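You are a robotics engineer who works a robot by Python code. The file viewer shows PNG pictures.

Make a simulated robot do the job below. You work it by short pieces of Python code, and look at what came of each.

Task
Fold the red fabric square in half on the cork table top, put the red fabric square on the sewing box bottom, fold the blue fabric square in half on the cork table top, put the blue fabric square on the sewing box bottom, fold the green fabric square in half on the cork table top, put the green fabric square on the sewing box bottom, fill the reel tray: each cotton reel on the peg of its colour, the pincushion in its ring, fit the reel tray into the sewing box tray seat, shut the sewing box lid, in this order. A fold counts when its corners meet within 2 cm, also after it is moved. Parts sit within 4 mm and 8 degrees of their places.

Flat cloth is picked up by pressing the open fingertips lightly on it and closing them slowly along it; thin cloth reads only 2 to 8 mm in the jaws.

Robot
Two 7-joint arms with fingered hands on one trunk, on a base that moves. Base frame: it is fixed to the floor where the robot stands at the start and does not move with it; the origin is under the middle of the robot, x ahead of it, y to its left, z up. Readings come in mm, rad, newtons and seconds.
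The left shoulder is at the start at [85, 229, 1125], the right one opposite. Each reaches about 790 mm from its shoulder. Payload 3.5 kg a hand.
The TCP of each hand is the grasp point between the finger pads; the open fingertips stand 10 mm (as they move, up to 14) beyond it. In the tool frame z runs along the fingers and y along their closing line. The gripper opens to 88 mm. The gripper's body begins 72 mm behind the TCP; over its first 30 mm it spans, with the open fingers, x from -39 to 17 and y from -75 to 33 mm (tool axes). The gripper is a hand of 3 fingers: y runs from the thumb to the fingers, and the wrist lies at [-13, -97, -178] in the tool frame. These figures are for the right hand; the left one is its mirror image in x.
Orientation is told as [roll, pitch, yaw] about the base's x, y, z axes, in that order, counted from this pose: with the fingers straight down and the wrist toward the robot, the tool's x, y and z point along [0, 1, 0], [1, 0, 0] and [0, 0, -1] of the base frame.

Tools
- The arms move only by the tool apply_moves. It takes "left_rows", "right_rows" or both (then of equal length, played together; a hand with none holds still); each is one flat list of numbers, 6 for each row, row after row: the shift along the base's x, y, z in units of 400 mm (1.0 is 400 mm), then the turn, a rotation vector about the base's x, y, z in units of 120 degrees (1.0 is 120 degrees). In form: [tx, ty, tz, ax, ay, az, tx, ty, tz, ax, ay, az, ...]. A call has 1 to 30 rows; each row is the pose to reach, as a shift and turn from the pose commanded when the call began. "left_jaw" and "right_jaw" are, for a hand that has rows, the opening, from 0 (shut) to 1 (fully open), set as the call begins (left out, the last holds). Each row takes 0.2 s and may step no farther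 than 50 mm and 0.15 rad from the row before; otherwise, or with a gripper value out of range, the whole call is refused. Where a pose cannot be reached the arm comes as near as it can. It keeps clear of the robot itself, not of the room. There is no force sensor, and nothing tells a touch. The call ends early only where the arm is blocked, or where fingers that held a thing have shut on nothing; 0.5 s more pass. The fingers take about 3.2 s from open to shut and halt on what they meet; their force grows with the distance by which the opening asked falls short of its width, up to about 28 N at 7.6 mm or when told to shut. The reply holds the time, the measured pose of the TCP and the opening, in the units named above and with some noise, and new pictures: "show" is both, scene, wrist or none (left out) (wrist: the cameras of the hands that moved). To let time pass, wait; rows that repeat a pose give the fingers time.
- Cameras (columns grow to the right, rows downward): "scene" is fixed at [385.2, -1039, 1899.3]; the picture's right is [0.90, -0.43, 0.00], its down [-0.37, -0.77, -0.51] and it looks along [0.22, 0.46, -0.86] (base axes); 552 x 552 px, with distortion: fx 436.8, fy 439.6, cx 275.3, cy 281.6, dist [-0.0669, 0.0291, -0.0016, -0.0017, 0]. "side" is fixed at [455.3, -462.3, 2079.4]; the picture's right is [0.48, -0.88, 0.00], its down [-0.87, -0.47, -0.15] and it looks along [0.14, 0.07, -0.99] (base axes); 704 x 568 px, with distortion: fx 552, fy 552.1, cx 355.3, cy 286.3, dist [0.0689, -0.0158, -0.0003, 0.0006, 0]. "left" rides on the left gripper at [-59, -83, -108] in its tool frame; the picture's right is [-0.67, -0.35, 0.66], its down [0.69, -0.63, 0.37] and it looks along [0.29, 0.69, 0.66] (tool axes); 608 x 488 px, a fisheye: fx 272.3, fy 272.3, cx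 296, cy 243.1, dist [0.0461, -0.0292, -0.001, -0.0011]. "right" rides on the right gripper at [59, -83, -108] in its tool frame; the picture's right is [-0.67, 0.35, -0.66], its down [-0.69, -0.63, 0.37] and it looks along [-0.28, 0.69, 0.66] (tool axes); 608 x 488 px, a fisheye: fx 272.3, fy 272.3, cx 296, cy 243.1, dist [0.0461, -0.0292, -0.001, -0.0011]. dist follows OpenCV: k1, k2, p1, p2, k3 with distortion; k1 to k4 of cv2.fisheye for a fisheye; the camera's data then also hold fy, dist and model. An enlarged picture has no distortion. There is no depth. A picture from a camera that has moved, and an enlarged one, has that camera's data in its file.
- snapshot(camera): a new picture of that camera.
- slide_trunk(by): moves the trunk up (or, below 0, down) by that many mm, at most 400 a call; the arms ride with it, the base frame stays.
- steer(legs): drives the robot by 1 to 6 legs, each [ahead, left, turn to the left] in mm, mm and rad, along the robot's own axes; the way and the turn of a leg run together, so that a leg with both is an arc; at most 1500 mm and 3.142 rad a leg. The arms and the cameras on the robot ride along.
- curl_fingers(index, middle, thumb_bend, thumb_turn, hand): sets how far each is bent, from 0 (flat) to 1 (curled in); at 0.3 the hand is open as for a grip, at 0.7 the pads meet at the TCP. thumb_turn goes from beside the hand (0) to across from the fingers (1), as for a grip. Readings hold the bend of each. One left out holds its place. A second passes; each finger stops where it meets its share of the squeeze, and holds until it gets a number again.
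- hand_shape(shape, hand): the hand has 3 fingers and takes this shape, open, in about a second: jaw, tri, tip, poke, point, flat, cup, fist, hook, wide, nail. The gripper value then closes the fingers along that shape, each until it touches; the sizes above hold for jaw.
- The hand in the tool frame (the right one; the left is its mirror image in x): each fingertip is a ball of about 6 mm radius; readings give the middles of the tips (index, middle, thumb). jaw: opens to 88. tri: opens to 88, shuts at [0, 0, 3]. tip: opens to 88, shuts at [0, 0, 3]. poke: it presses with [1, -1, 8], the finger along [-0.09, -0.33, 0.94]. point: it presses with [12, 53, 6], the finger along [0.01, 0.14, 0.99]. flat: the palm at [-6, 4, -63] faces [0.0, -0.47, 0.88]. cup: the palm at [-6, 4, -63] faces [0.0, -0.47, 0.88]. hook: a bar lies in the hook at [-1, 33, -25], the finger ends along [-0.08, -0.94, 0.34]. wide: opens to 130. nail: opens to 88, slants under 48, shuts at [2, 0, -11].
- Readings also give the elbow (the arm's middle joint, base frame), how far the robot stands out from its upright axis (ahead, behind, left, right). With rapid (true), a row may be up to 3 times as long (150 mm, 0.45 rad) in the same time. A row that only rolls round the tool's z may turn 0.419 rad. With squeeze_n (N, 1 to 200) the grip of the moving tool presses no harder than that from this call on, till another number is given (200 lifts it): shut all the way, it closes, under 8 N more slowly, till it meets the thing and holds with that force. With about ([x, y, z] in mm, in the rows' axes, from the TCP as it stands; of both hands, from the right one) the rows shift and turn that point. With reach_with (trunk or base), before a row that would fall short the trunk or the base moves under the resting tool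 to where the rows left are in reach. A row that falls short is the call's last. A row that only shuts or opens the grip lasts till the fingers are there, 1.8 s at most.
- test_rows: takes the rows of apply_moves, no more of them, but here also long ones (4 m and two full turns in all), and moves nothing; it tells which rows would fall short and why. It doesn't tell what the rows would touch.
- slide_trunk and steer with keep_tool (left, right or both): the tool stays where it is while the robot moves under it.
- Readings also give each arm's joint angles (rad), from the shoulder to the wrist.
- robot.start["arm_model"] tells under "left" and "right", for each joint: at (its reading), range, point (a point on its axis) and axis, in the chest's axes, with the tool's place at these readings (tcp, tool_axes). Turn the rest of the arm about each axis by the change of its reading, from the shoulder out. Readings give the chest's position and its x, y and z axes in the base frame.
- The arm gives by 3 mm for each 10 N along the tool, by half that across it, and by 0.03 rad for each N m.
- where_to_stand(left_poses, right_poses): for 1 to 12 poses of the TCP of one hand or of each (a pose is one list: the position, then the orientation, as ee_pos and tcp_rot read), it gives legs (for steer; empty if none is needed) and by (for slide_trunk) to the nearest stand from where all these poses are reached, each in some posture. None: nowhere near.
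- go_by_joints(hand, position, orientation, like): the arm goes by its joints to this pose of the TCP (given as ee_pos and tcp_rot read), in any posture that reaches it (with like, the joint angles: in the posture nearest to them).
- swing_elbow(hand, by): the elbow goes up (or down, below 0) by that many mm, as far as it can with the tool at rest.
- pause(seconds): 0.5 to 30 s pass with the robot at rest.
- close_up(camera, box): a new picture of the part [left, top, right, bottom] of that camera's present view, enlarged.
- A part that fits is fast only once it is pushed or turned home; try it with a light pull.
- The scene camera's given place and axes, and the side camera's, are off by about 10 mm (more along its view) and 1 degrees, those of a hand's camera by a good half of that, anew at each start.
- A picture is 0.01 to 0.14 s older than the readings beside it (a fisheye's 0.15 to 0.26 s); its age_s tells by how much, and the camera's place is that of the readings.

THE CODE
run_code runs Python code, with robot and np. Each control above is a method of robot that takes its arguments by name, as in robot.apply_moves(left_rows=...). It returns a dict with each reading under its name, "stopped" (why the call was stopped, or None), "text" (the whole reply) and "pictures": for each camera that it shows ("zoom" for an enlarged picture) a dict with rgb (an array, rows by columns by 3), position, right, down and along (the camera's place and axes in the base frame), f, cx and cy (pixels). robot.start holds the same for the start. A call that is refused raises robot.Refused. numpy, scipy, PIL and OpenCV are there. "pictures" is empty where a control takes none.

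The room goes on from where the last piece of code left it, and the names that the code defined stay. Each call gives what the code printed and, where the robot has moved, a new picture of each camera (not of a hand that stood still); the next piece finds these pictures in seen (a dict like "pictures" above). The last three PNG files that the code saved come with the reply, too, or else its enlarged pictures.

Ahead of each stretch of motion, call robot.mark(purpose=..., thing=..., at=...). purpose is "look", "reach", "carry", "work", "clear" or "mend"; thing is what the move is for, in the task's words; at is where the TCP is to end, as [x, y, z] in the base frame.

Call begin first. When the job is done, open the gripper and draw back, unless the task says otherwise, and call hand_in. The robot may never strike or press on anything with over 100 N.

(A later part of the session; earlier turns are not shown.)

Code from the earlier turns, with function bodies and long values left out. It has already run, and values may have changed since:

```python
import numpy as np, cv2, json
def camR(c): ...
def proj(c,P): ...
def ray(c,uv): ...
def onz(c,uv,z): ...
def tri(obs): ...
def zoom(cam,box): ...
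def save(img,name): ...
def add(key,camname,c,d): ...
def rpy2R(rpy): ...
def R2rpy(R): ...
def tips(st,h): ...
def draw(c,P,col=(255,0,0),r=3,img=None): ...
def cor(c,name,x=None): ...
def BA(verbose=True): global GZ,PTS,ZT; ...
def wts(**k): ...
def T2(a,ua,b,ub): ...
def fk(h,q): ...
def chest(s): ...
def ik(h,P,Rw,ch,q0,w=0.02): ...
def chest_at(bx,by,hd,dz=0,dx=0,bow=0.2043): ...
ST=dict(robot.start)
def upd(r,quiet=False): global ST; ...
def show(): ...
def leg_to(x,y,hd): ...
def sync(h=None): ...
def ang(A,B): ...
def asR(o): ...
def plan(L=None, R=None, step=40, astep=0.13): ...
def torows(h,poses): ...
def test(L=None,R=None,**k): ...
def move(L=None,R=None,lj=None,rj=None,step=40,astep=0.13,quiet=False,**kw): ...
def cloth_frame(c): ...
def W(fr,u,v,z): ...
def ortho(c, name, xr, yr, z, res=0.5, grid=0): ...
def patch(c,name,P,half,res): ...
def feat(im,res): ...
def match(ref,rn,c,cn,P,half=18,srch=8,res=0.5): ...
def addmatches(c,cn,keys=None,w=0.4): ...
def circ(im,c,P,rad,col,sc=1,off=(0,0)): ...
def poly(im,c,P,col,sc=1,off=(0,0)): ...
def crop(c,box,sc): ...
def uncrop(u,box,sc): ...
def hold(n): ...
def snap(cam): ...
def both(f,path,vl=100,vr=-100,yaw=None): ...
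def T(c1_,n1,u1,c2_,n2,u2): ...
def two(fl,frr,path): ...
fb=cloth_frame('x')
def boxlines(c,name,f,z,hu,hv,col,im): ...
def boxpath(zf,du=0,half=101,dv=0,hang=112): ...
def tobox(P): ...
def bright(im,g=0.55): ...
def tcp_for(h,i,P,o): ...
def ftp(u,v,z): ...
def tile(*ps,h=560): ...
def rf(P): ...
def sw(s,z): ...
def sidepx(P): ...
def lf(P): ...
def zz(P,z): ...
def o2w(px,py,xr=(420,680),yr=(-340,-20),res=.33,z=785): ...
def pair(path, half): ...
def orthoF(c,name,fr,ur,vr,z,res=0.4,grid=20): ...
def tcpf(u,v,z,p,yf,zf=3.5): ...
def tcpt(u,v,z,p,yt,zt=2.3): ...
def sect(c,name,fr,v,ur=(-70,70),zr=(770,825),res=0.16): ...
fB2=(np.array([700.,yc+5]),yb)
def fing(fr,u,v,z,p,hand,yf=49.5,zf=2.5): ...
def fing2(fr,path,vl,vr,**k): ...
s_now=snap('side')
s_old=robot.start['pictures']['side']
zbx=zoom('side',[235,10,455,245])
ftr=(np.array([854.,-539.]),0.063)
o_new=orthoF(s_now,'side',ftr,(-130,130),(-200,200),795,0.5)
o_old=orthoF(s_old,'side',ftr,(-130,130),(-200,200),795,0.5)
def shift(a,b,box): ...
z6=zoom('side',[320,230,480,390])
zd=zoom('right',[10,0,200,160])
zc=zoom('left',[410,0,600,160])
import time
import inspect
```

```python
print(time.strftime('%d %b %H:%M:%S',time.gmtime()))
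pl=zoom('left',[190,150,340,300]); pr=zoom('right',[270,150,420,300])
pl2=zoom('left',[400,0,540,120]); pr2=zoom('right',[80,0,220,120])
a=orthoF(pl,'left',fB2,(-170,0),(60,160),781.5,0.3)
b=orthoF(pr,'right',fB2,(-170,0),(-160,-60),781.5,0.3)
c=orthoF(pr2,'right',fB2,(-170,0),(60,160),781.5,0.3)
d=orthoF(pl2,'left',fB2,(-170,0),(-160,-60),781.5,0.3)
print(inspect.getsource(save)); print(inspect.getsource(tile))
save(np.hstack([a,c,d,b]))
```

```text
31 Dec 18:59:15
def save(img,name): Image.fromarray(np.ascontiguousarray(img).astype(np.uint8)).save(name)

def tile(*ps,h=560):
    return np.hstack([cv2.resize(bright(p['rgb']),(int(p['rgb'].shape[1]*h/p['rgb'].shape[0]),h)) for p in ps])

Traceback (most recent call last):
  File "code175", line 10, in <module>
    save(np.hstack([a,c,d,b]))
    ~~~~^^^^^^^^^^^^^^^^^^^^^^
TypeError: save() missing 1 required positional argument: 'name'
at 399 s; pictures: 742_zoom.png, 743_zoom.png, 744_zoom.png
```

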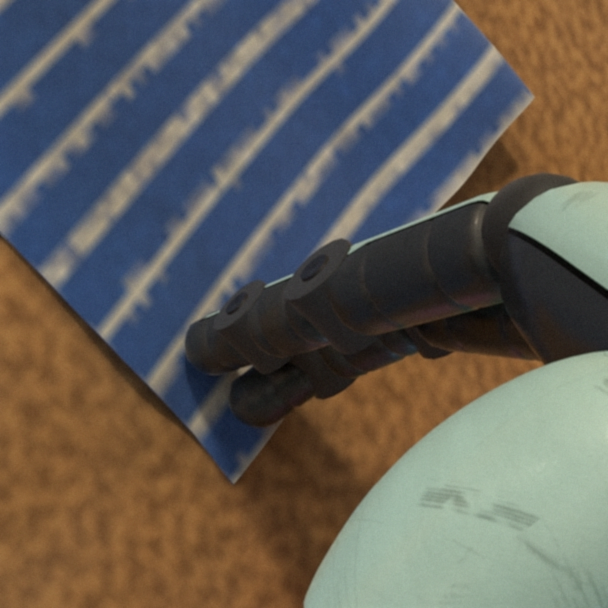

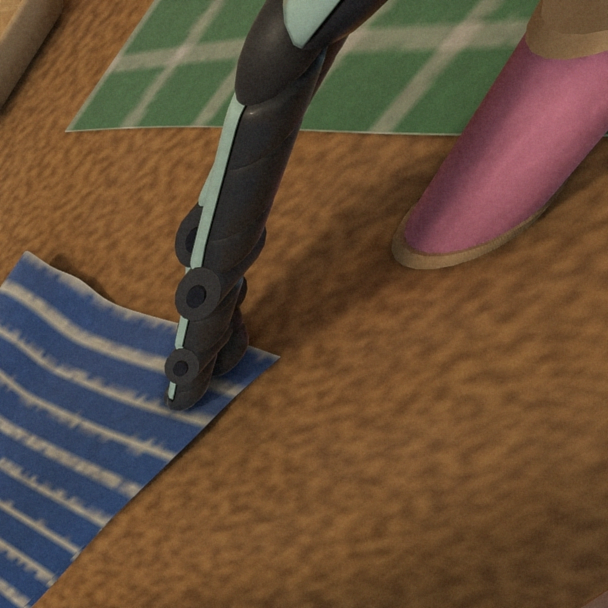

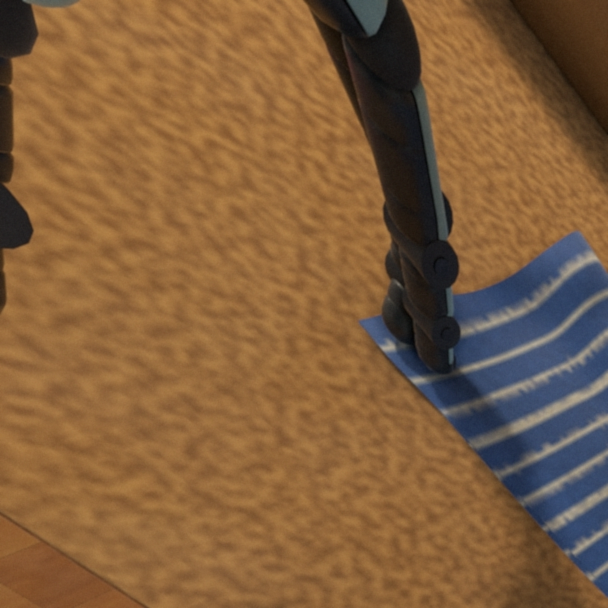

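```python
save(np.hstack([a,c,d,b]),'o1.png')
ps=zoom('side',[330,250,470,370])
save(orthoF(ps,'side',fB2,(-180,20),(-160,160),782,0.35),'o2.png')
```

```text
at 401 s; pictures: o1.png, o2.png
```

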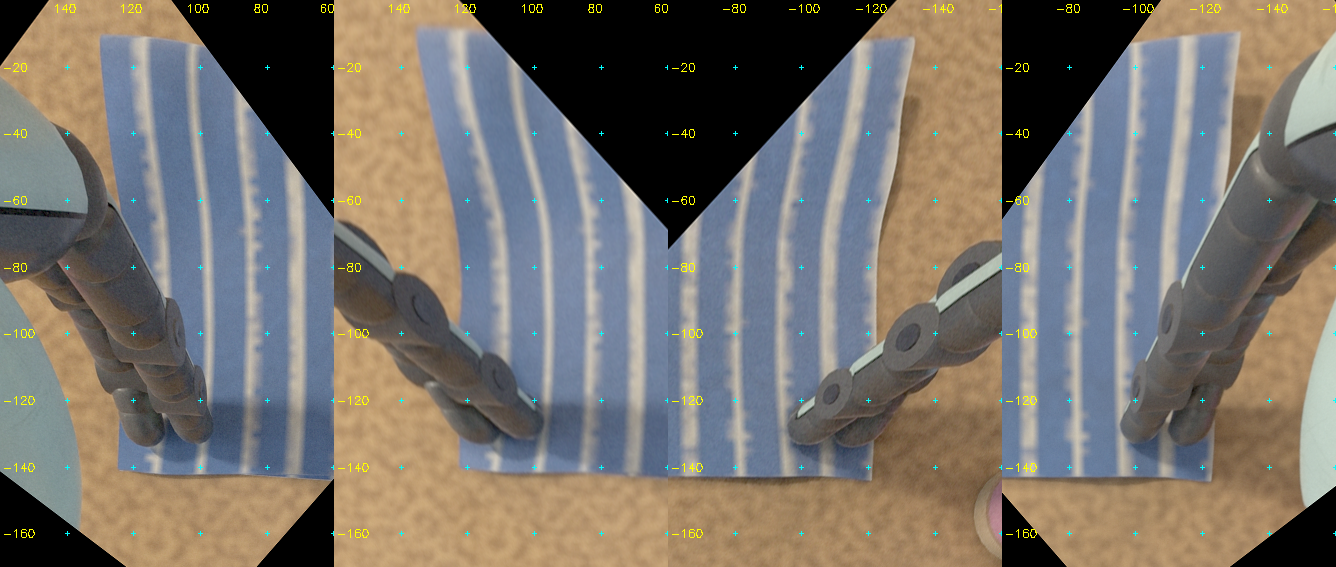

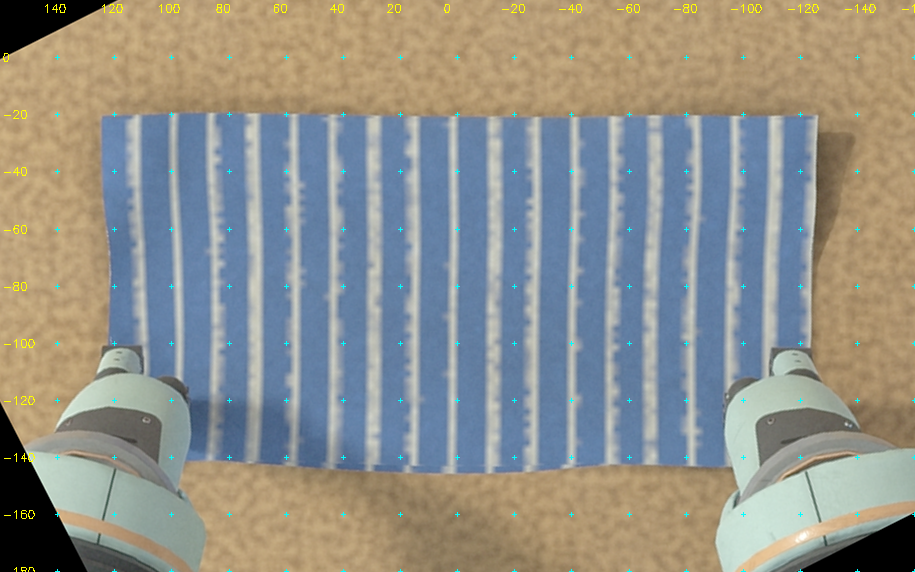

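```python
def triF(items,fr):
    # items: (pic,name,u,v,z_assumed)
    its=[]
    for p,n,u,v,z in items:
        cc=cor(p,n); its.append((cc,proj(cc,W(fr,u,v,z)[None])[0]))
    P,res=tri(its); d=P[:2]-np.array(fr[0]); t=fr[1]
    return np.round([d[0]*np.cos(t)+d[1]*np.sin(t),-d[0]*np.sin(t)+d[1]*np.cos(t),P[2]],1),res
print('L crest',triF([(pl,'left',-10.3,130,781.5),(pr2,'right',-7.5,135,781.5),(ps,'side',-20.5,124.5,782)],fB2))
print('R crest',triF([(pr,'right',-9.3,-131.5,781.5),(pl2,'left',-11,-133.5,781.5),(ps,'side',-20.3,-126,782)],fB2))
save(np.vstack([sect(pl2,'left',fB2,-124,ur=(-150,10),zr=(770,810),res=0.16),sect(pr2,'right',fB2,124,ur=(-150,10),zr=(770,810),res=0.16)]),'o1.png')
pb=zoom('side',[235,75,425,245]); pb2=zoom('scene',[225,130,365,265])
fb_new=((843.7,-179.0),0.15)
save(np.hstack([orthoF(pb,'side',fb_new,(-130,130),(-200,200),848,0.5),orthoF(pb2,'scene',fb_new,(-130,130),(-200,200),848,0.5)]),'o2.png')
save(orthoF(pb,'side',fb_new,(-130,130),(-200,200),786,0.4),'o3.png')
```

```text
L crest (array([-22.3, 123.9, 792.2]), array([0.77, 0.56, 0.3 ]))
R crest (array([ -21.5, -125.2,  790.5]), array([0.83, 0.83, 0.3 ]))
at 403 s; pictures: o1.png, o2.png, o3.png
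```

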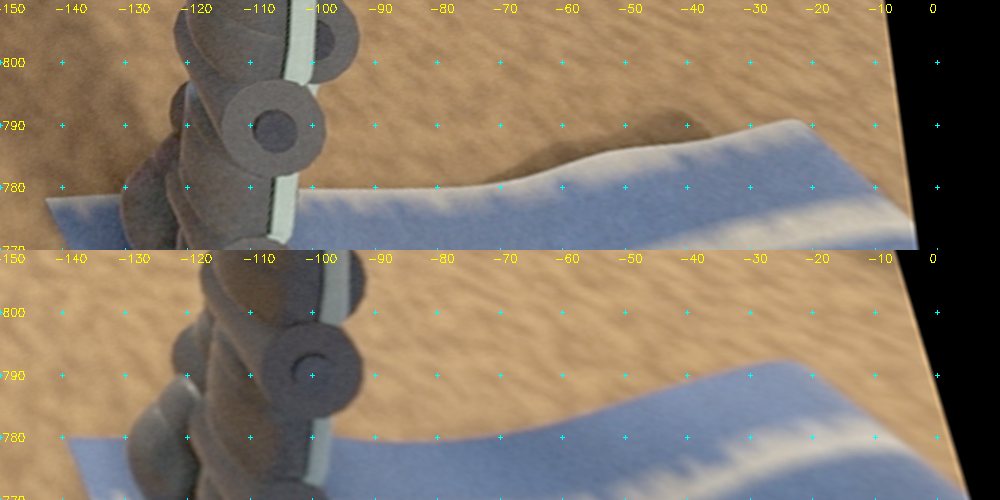

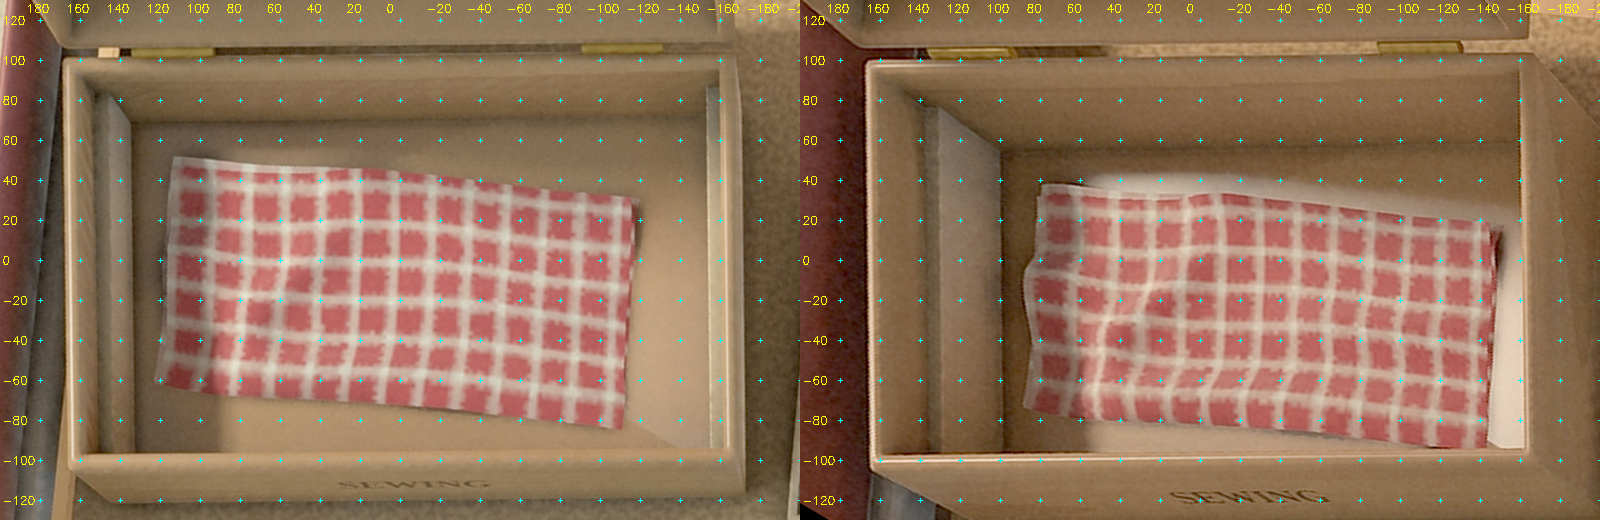

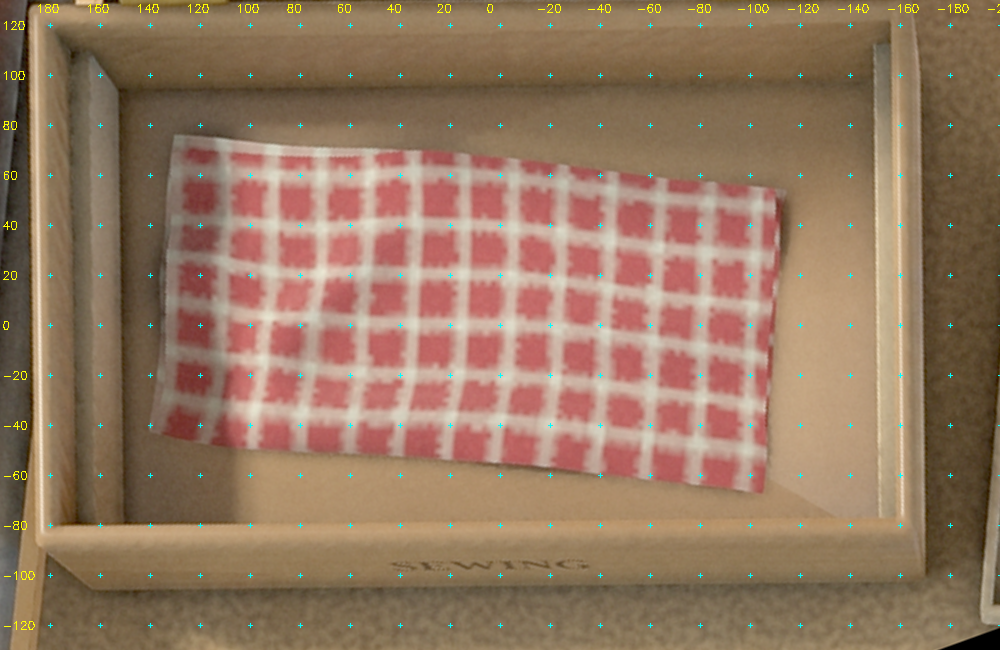

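```python
fb=((843.7,-178.5),0.156)
robot.mark(purpose="clear", thing="blue fabric square", at=[float(x) for x in W(fB2,-129,0,815)])
move(**fing2(fB2,[(-129,808,.4,15)],106,-106),quiet=True)
robot.mark(purpose="reach", thing="blue fabric square", at=[float(x) for x in W(fB2,-24,0,790)])
move(**both(fB2,[(-95,828,.22,20),(-40,824,.04,20),(-24,814,0,12)],105,-106),lj=.38,rj=.38)
pl2=zoom('left',[440,0,600,150]); pr2=zoom('right',[0,0,160,150])
ps=zoom('side',[330,250,470,370])
save(orthoF(ps,'side',fB2,(-180,20),(-160,160),782,0.35),'o2.png')
save(np.vstack([sect(pl2,'left',fB2,-124,ur=(-150,10),zr=(770,830),res=0.16),sect(pr2,'right',fB2,124,ur=(-150,10),zr=(770,830),res=0.16)]),'o1.png')
```

```text
left err [-0.04  0.37 -0.58] ang 0.002
right err [ 0.22 -0.42 -0.38] ang 0.002
MSG ["left joints allow a turn about the tool's z of: [2.094, -1.571]", "right joints allow a turn about the tool's z of: [1.396, -2.269]"]
left err [-0.06 -0.11  0.  ] ang 0.005
right err [-0.39 -0.61 -0.4 ] ang 0.006
MSG ["left joints allow a turn about the tool's z of: [0.524, -1.571]", "right joints allow a turn about the tool's z of: [1.571, -1.745]"]
left [672.8, -364.2, 814.0] [-0.004, 0.002, 0.028] open 34.0 q [ 1.61  0.83 -1.61  1.55  1.2  -1.14  1.71] el [411.0, -139.0, 1099.0] tips [[-5.7, 22.6, 3.0], [9.3, 23.0, 3.4], [0.2, -24.3, 2.5]]
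right [678.8, -575.6, 813.6] [-0.003, 0.004, 0.033] open 32.7 q [ 1.38  0.7  -1.22  1.49  1.14 -1.4   1.6 ] el [420.0, -828.0, 1031.0] tips [[4.9, 23.0, 2.8], [-9.1, 22.3, 2.8], [0.0, -23.5, 3.0]]
t 407.1 base [48.0, -498.7, 0.017] chest [81.4, -497.2, 1098.7] [ 0.98  0.02 -0.2 ] [-179.0, 275.0]
at 407 s; pictures: scene, right, left, side, o2.png, o1.png
```

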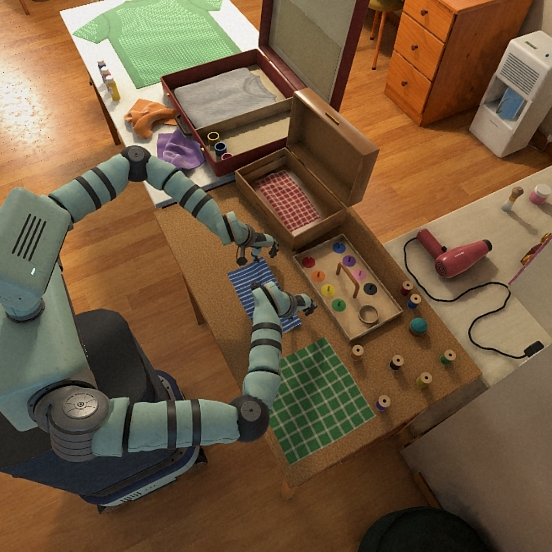

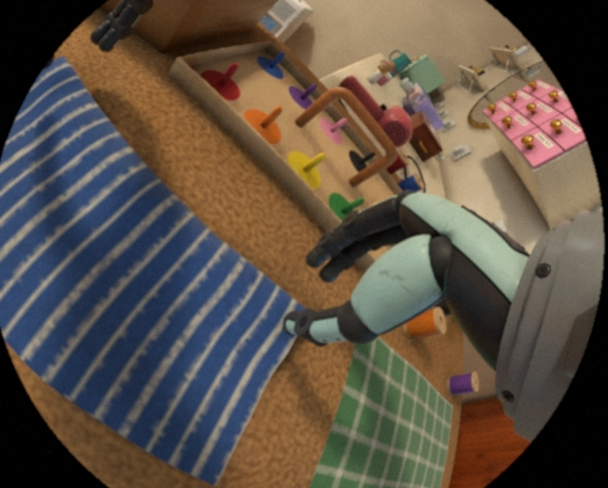

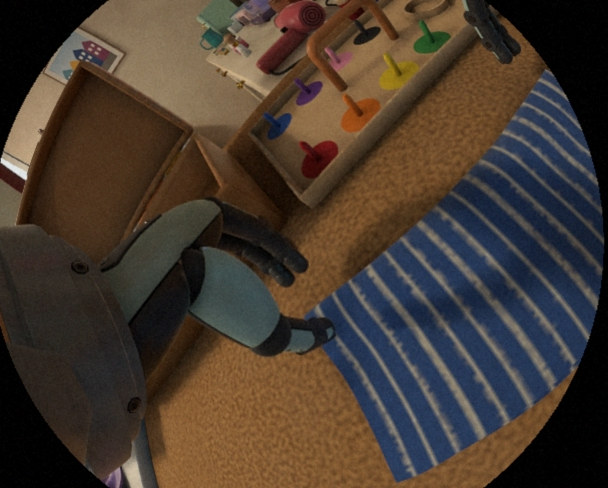

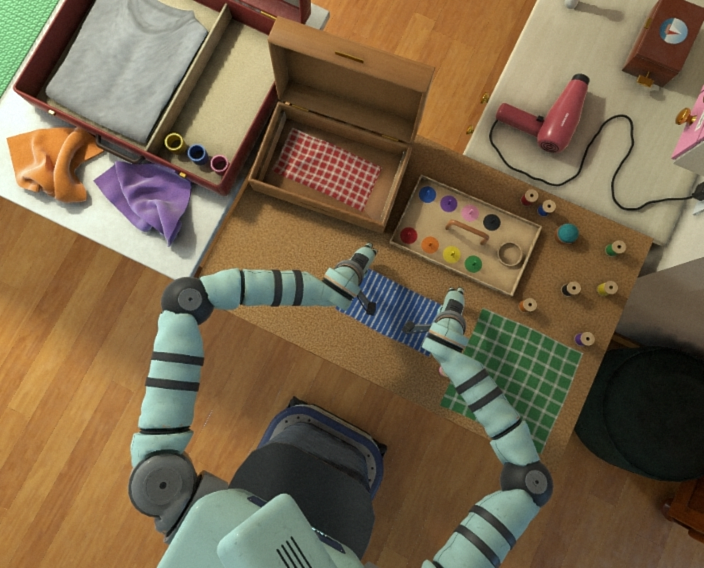

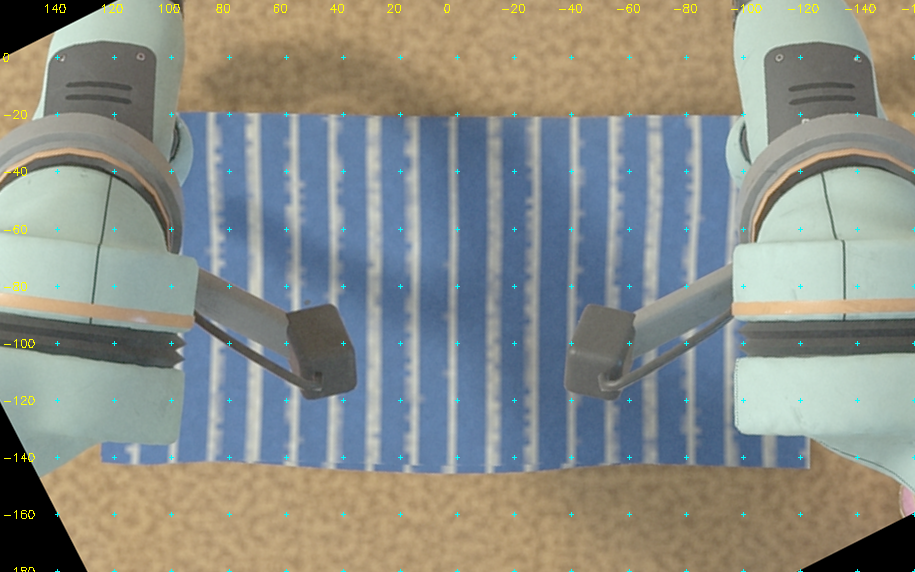

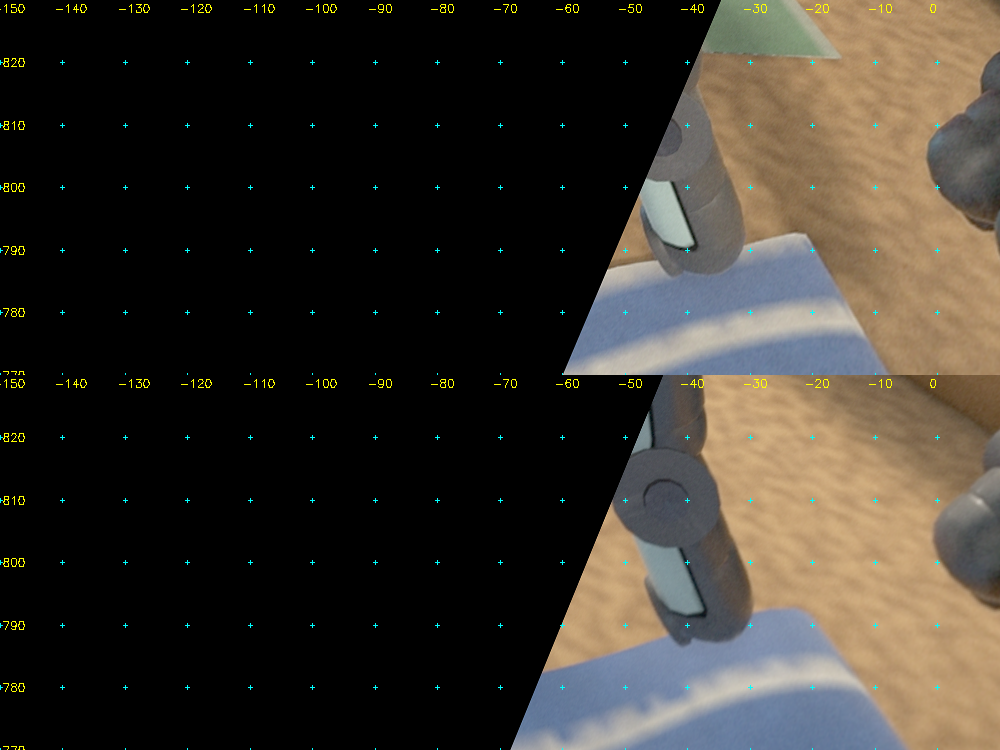

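```python
move(**both(fB2,[(-24,797,0,10),(-24,790.6,0,4)],105,-106),quiet=True)
def look2(fr,ur=(-90,20),zr=(770,830),vl=124,vr=-124,name='o1.png'):
    pl2=zoom('left',[460,15,600,155]); pr2=zoom('right',[0,20,150,160])
    save(np.hstack([sect(pr2,'right',fr,vl,ur=ur,zr=zr,res=0.16),sect(pl2,'left',fr,vr,ur=ur,zr=zr,res=0.16)]),name)
    pl=zoom('left',[230,220,380,370]); pr=zoom('right',[230,220,380,370])
    save(tile(pl,pr),'o2.png')
look2(fB2)
print(tips(ST,'left'),tips(ST,'right'))
```

```text
left err [-0.26 -0.21 -0.1 ] ang 0.004
right err [ 0.01 -0.91  0.  ] ang 0.005
MSG ["left joints allow a turn about the tool's z of: [0.524, -1.571]", "right joints allow a turn about the tool's z of: [1.396, -1.745]"]
[[ 695.35 -369.38  787.52]
 [ 695.33 -354.37  787.06]
 [ 648.3  -364.79  788.  ]] [[ 702.03 -570.3   787.69]
 [ 701.76 -584.31  787.74]
 [ 656.21 -577.02  787.09]]
at 408 s; pictures: scene, right, left, side, o1.png, o2.png
```

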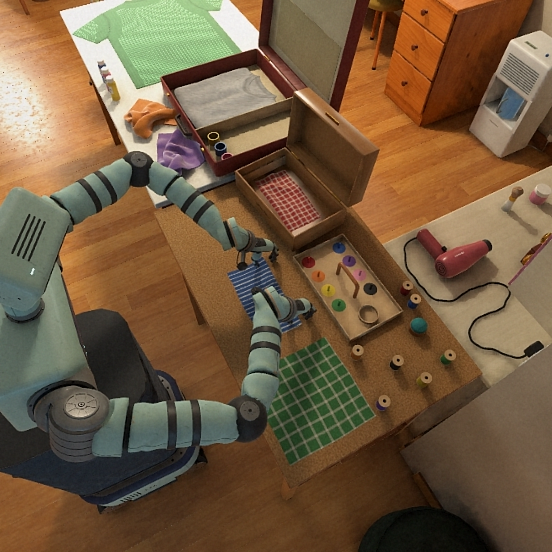

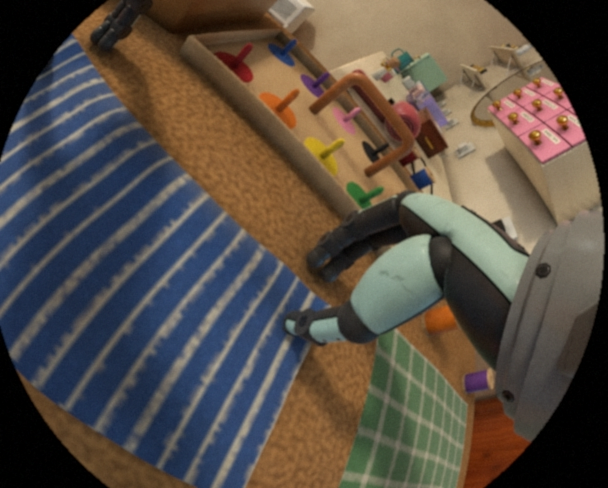

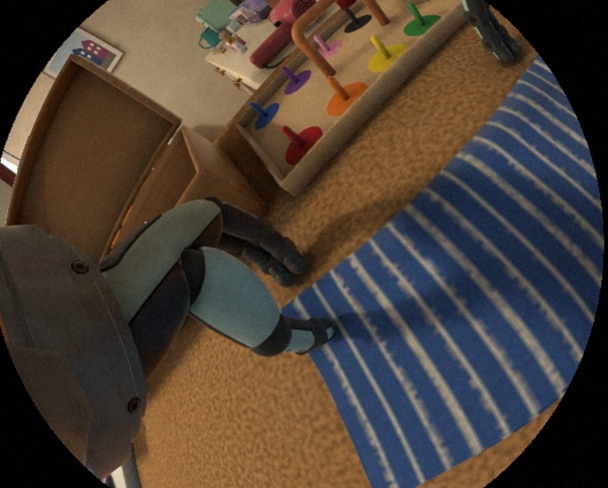

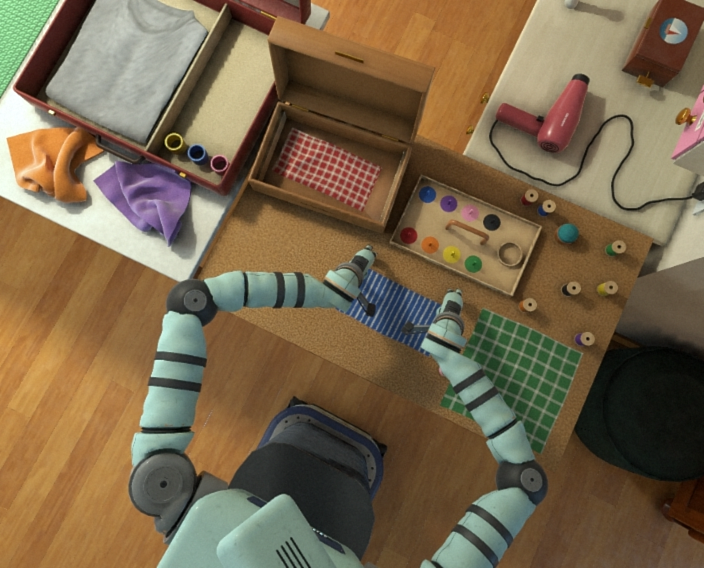

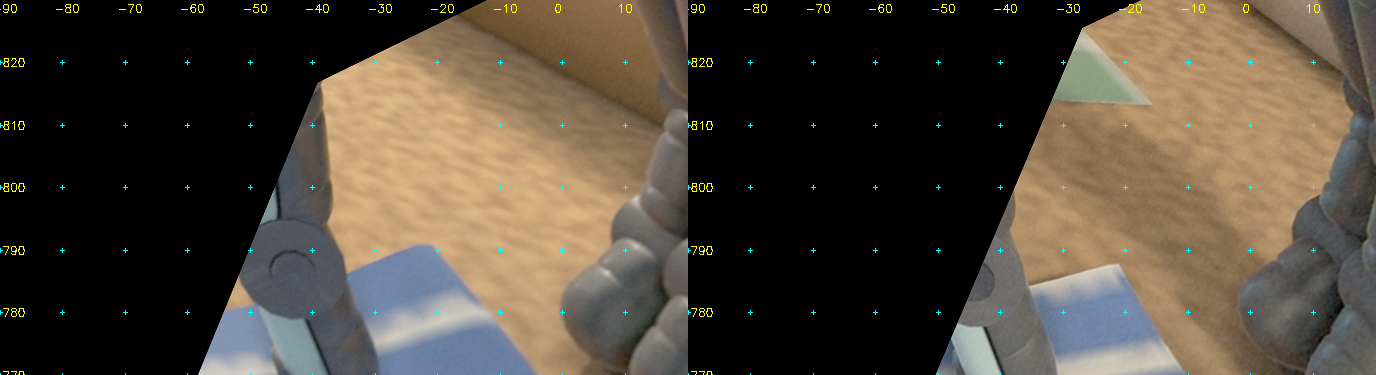

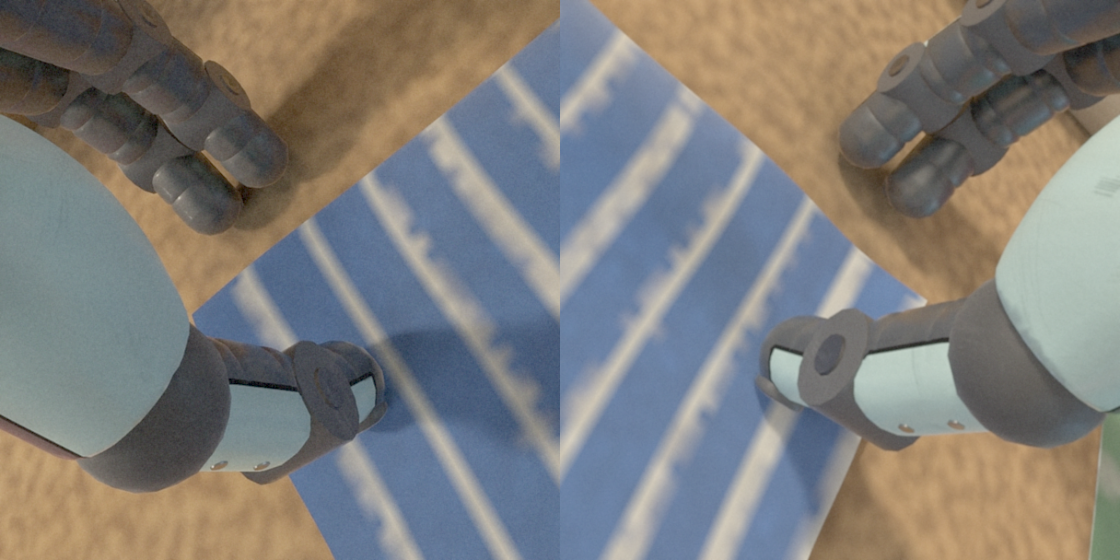

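```python
move(**both(fB2,[(-25,789.8,0,2),(-30,789.8,0,2.5)],105,-106),quiet=True)
look2(fB2,ur=(-70,10),name='o3.png')
```

```text
left err [-0.56  0.07  0.8 ] ang 0.005
right err [-0.19 -0.63  0.4 ] ang 0.005
MSG ["left joints allow a turn about the tool's z of: [0.524, -1.571]", "right joints allow a turn about the tool's z of: [1.571, -1.745]"]
at 410 s; pictures: scene, right, left, side, o3.png, o2.png
```

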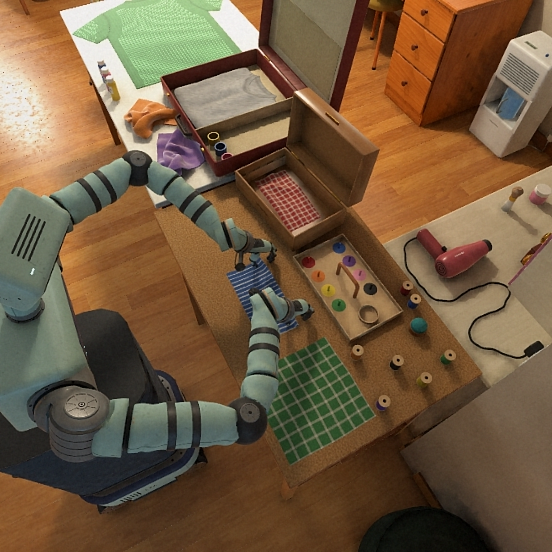

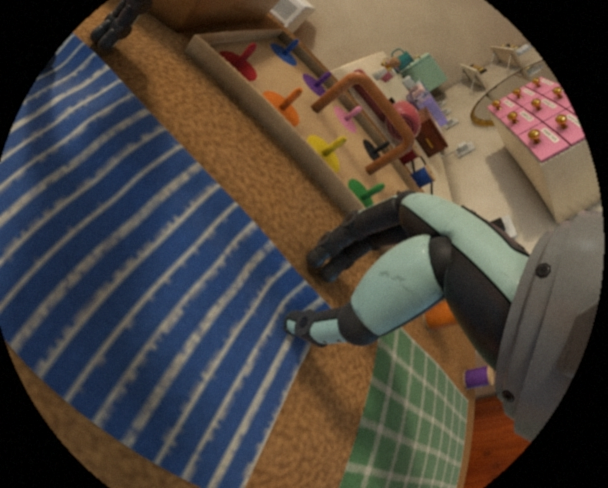

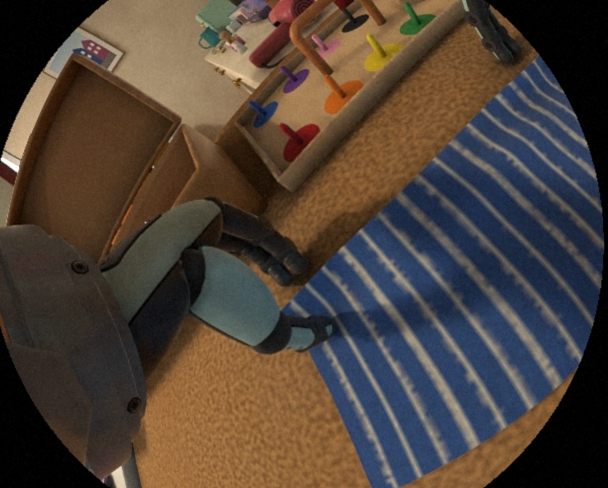

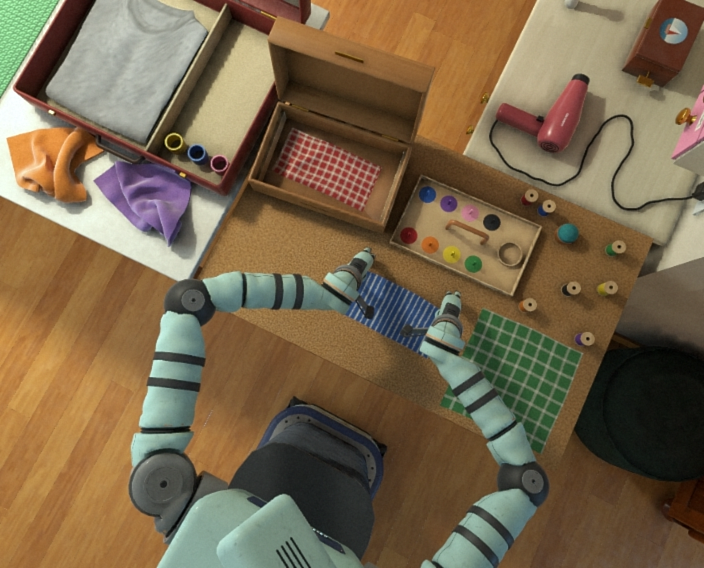

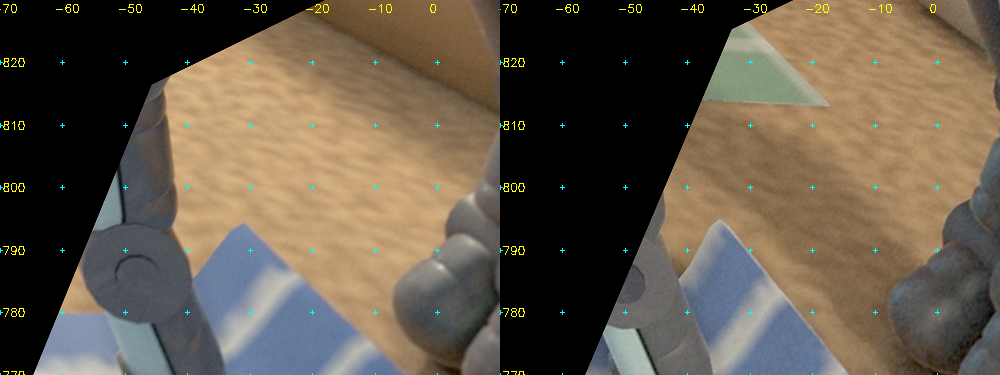

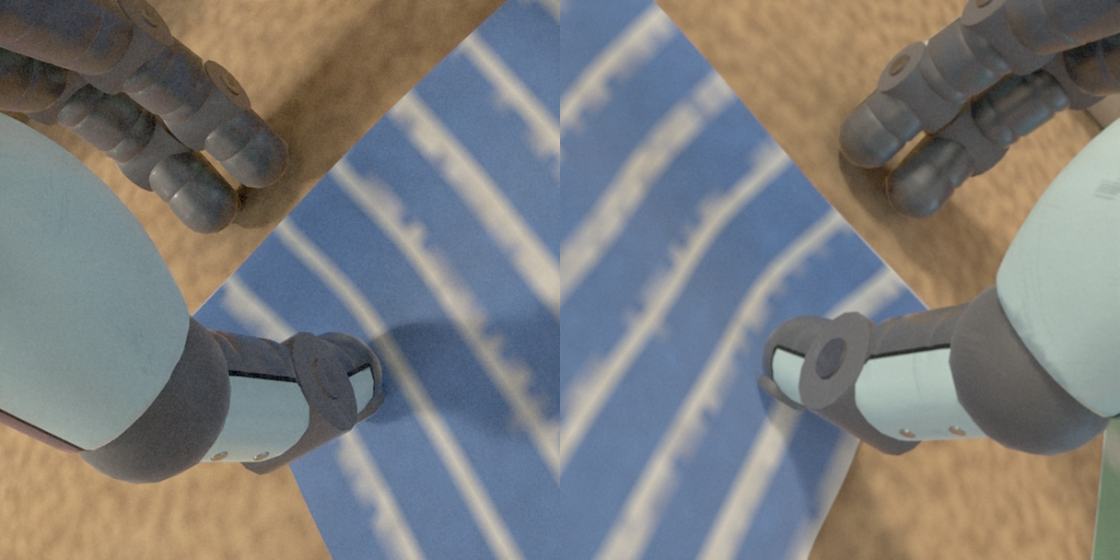

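```python
move(**both(fB2,[(-40,791.0,0,1.4)],105,-106),lj=0,rj=0,squeeze_n=7,quiet=True)
move(**both(fB2,[(-40,791.2,0,0.1)],105,-106),quiet=True) if (ST['left_opening']>6 if 'left_opening' in ST else False) else None
show()
look2(fB2,ur=(-70,10),name='o3.png')
```

```text
left err [ 0.13 -0.33  1.  ] ang 0.004
right err [ 0.2  -0.53  0.2 ] ang 0.006
MSG ["left joints allow a turn about the tool's z of: [0.524, -1.745]", "right joints allow a turn about the tool's z of: [1.222, -1.92]"]
left [657.0, -364.9, 792.0] [-0.004, 0.0, 0.028] open 0.0 q [ 1.56  0.83 -1.61  1.59  1.13 -1.15  1.78] el [408.0, -135.0, 1085.0] tips [[-5.3, 4.7, 3.5], [9.4, 2.3, 4.1], [-0.4, -6.0, 4.0]]
right [663.4, -576.0, 791.2] [-0.003, 0.004, 0.033] open 0.0 q [ 1.33  0.7  -1.23  1.53  1.08 -1.4   1.64] el [414.0, -833.0, 1017.0] tips [[6.3, 2.8, 3.1], [-8.5, 0.9, 3.7], [-0.1, -6.7, 3.5]]
t 411.8 base [48.0, -498.7, 0.017] chest [80.8, -497.3, 1098.7] [ 0.98  0.02 -0.2 ] [-179.0, 275.0]
at 412 s; pictures: scene, right, left, side, o3.png, o2.png
```

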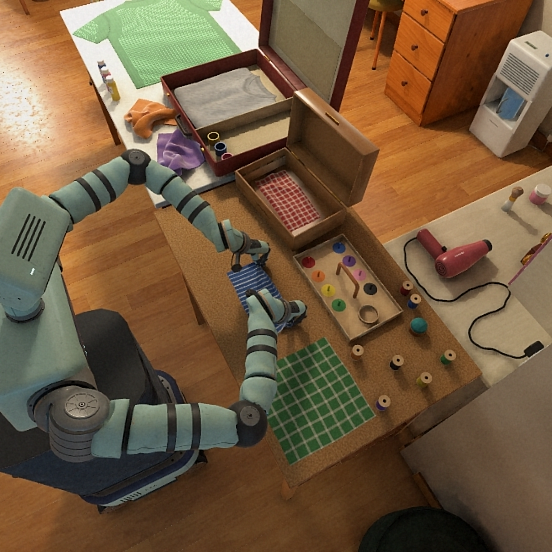

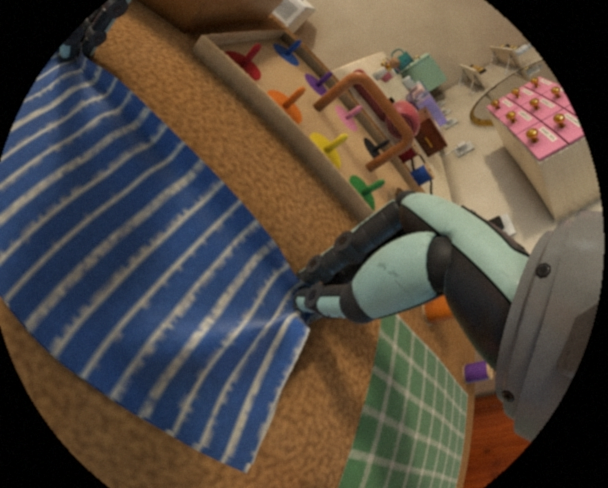

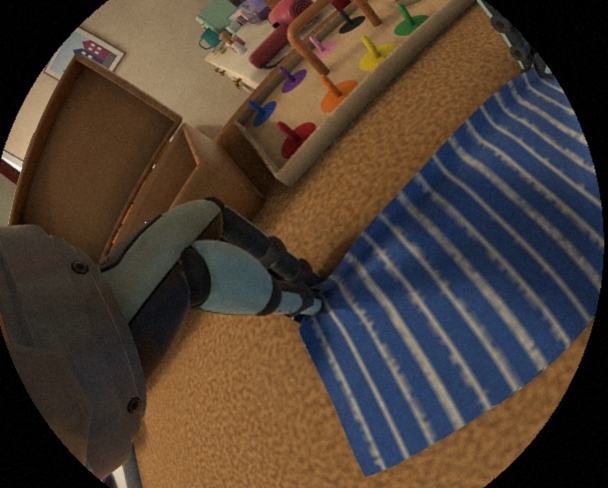

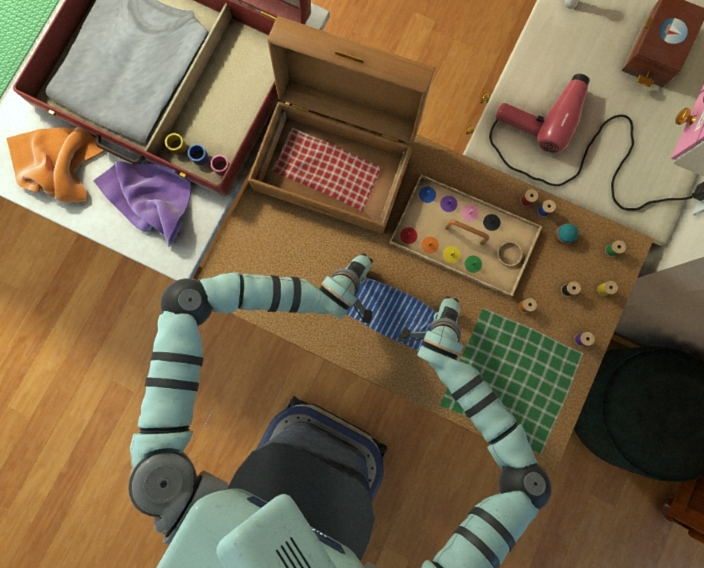

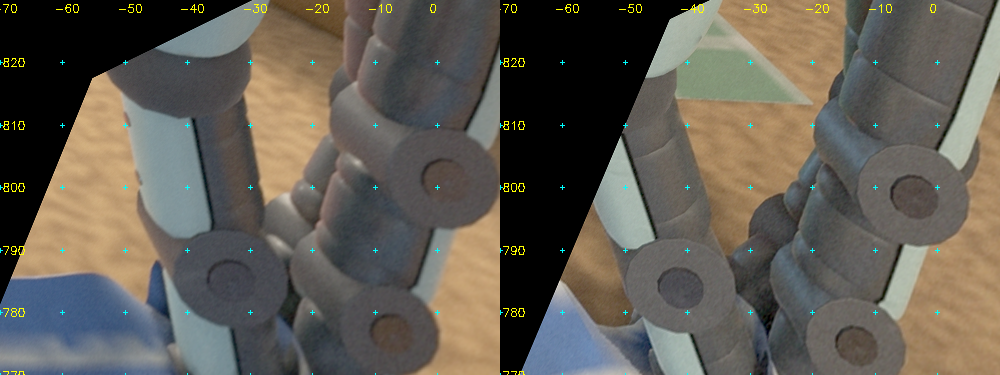

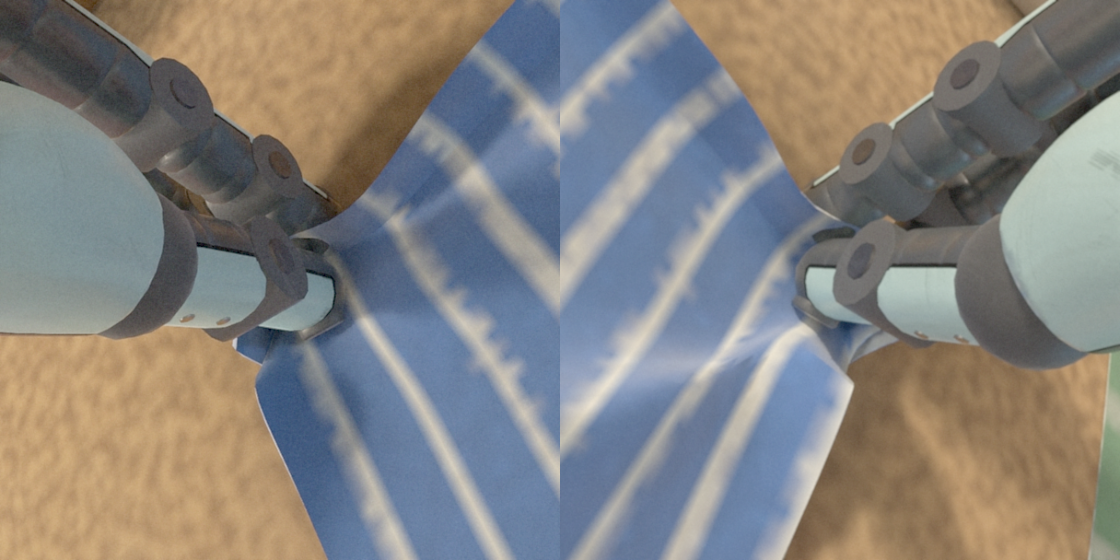

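```python
robot.mark(purpose="carry", thing="blue fabric square", at=[float(x) for x in W(fb,44,0,808)])
move(**both(fB2,[(-41,803,0,6),(-48,830,0,12),(-68,872,0,16),(-98,918,0,18)],105,-106),quiet=True)
pl=zoom('left',[300,60,608,460]); pr=zoom('right',[0,60,308,460])
save(tile(pl,pr),'o2.png')
```

```text
left err [-0.89  0.81 -0.2 ] ang 0.004
right err [-0.62 -0.29  0.  ] ang 0.005
MSG ["left joints allow a turn about the tool's z of: [2.443, -1.571]", "right joints allow a turn about the tool's z of: [1.571, -2.618]"]
at 416 s; pictures: scene, right, left, side, o2.png
```

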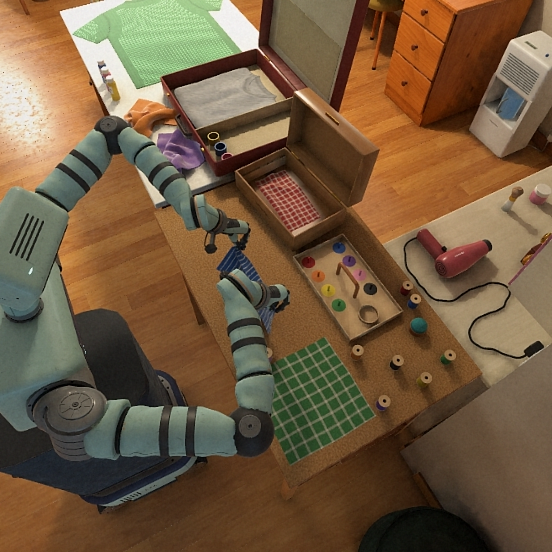

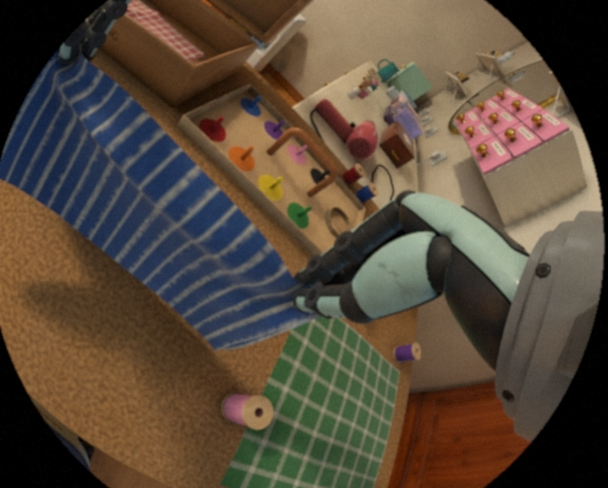

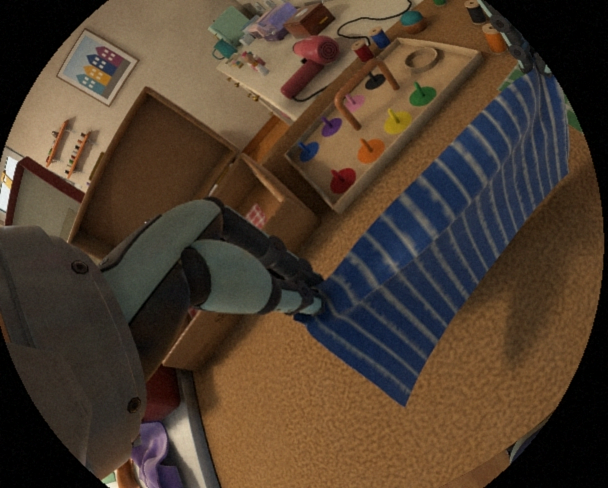

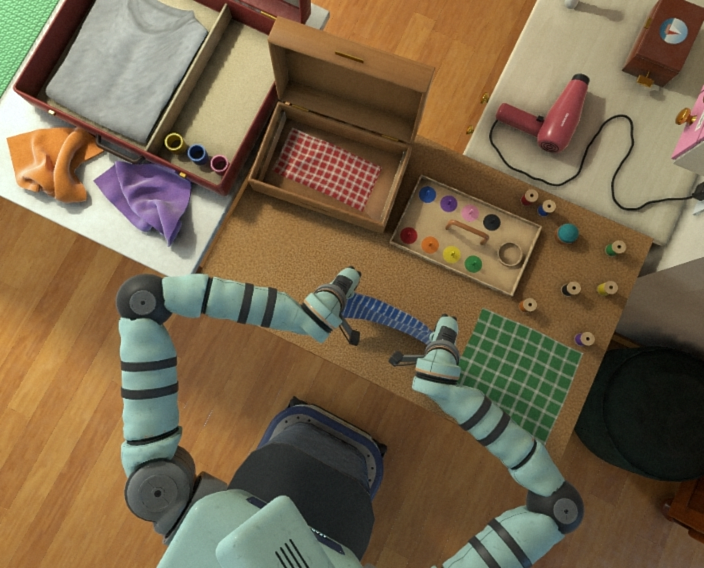

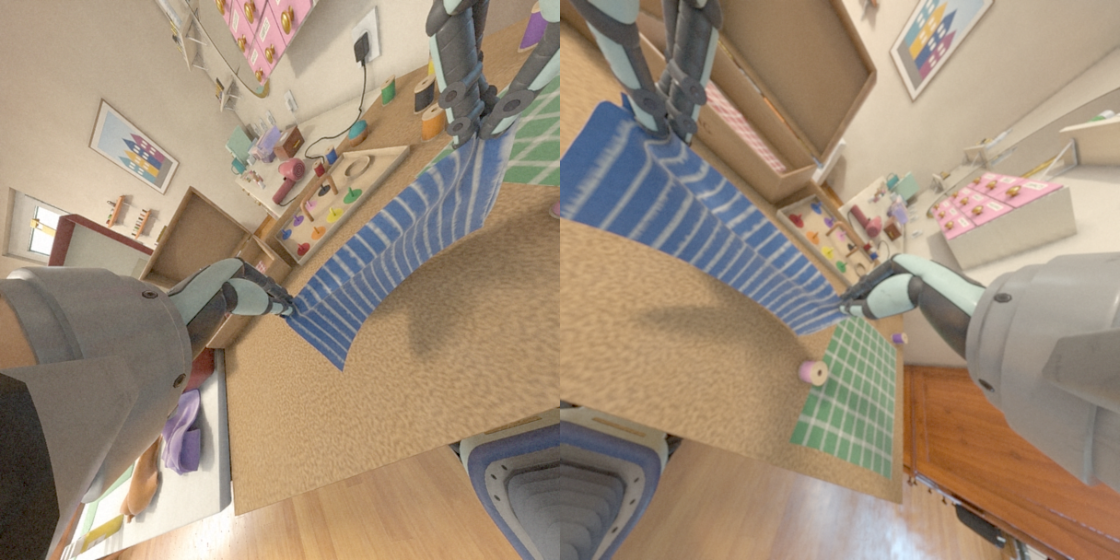

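```python
p1=zoom('left',[340,320,450,430]); p2=zoom('right',[170,280,290,390]); p3=zoom('left',[500,90,608,220]); p4=zoom('right',[0,110,110,230])
save(tile(p1,p2,p3,p4,h=440),'o1.png')
p5=zoom('scene',[200,225,305,345]); p6=zoom('side',[330,270,450,370])
save(tile(p5,p6),'o2.png')
print(ST['robot_extent'] if 'robot_extent' in ST else [k for k in ST.keys()])
```

```text
['stopped', 'text', 't', 'left_ee_pos', 'left_tcp_rot', 'left_opening', 'left_shape', 'left_bend', 'left_fingertips', 'left_joint angles', 'left_elbow', 'right_ee_pos', 'right_tcp_rot', 'right_opening', 'right_shape', 'right_bend', 'right_fingertips', 'right_joint angles', 'right_elbow', 'trunk travel left (down, up)', 'robot x, y, heading', 'stands out', 'chest position', 'chest axes', 'pictures', 'arm_model', "left joints allow a turn about the tool's z of", "right joints allow a turn about the tool's z of", 'stopped in row 3 (left hand)', 'stopped in row 4 (left hand)', 'stopped in row 2 (right hand)', 'stopped in row 5 (right hand)']
at 416 s; pictures: o1.png, o2.png
```

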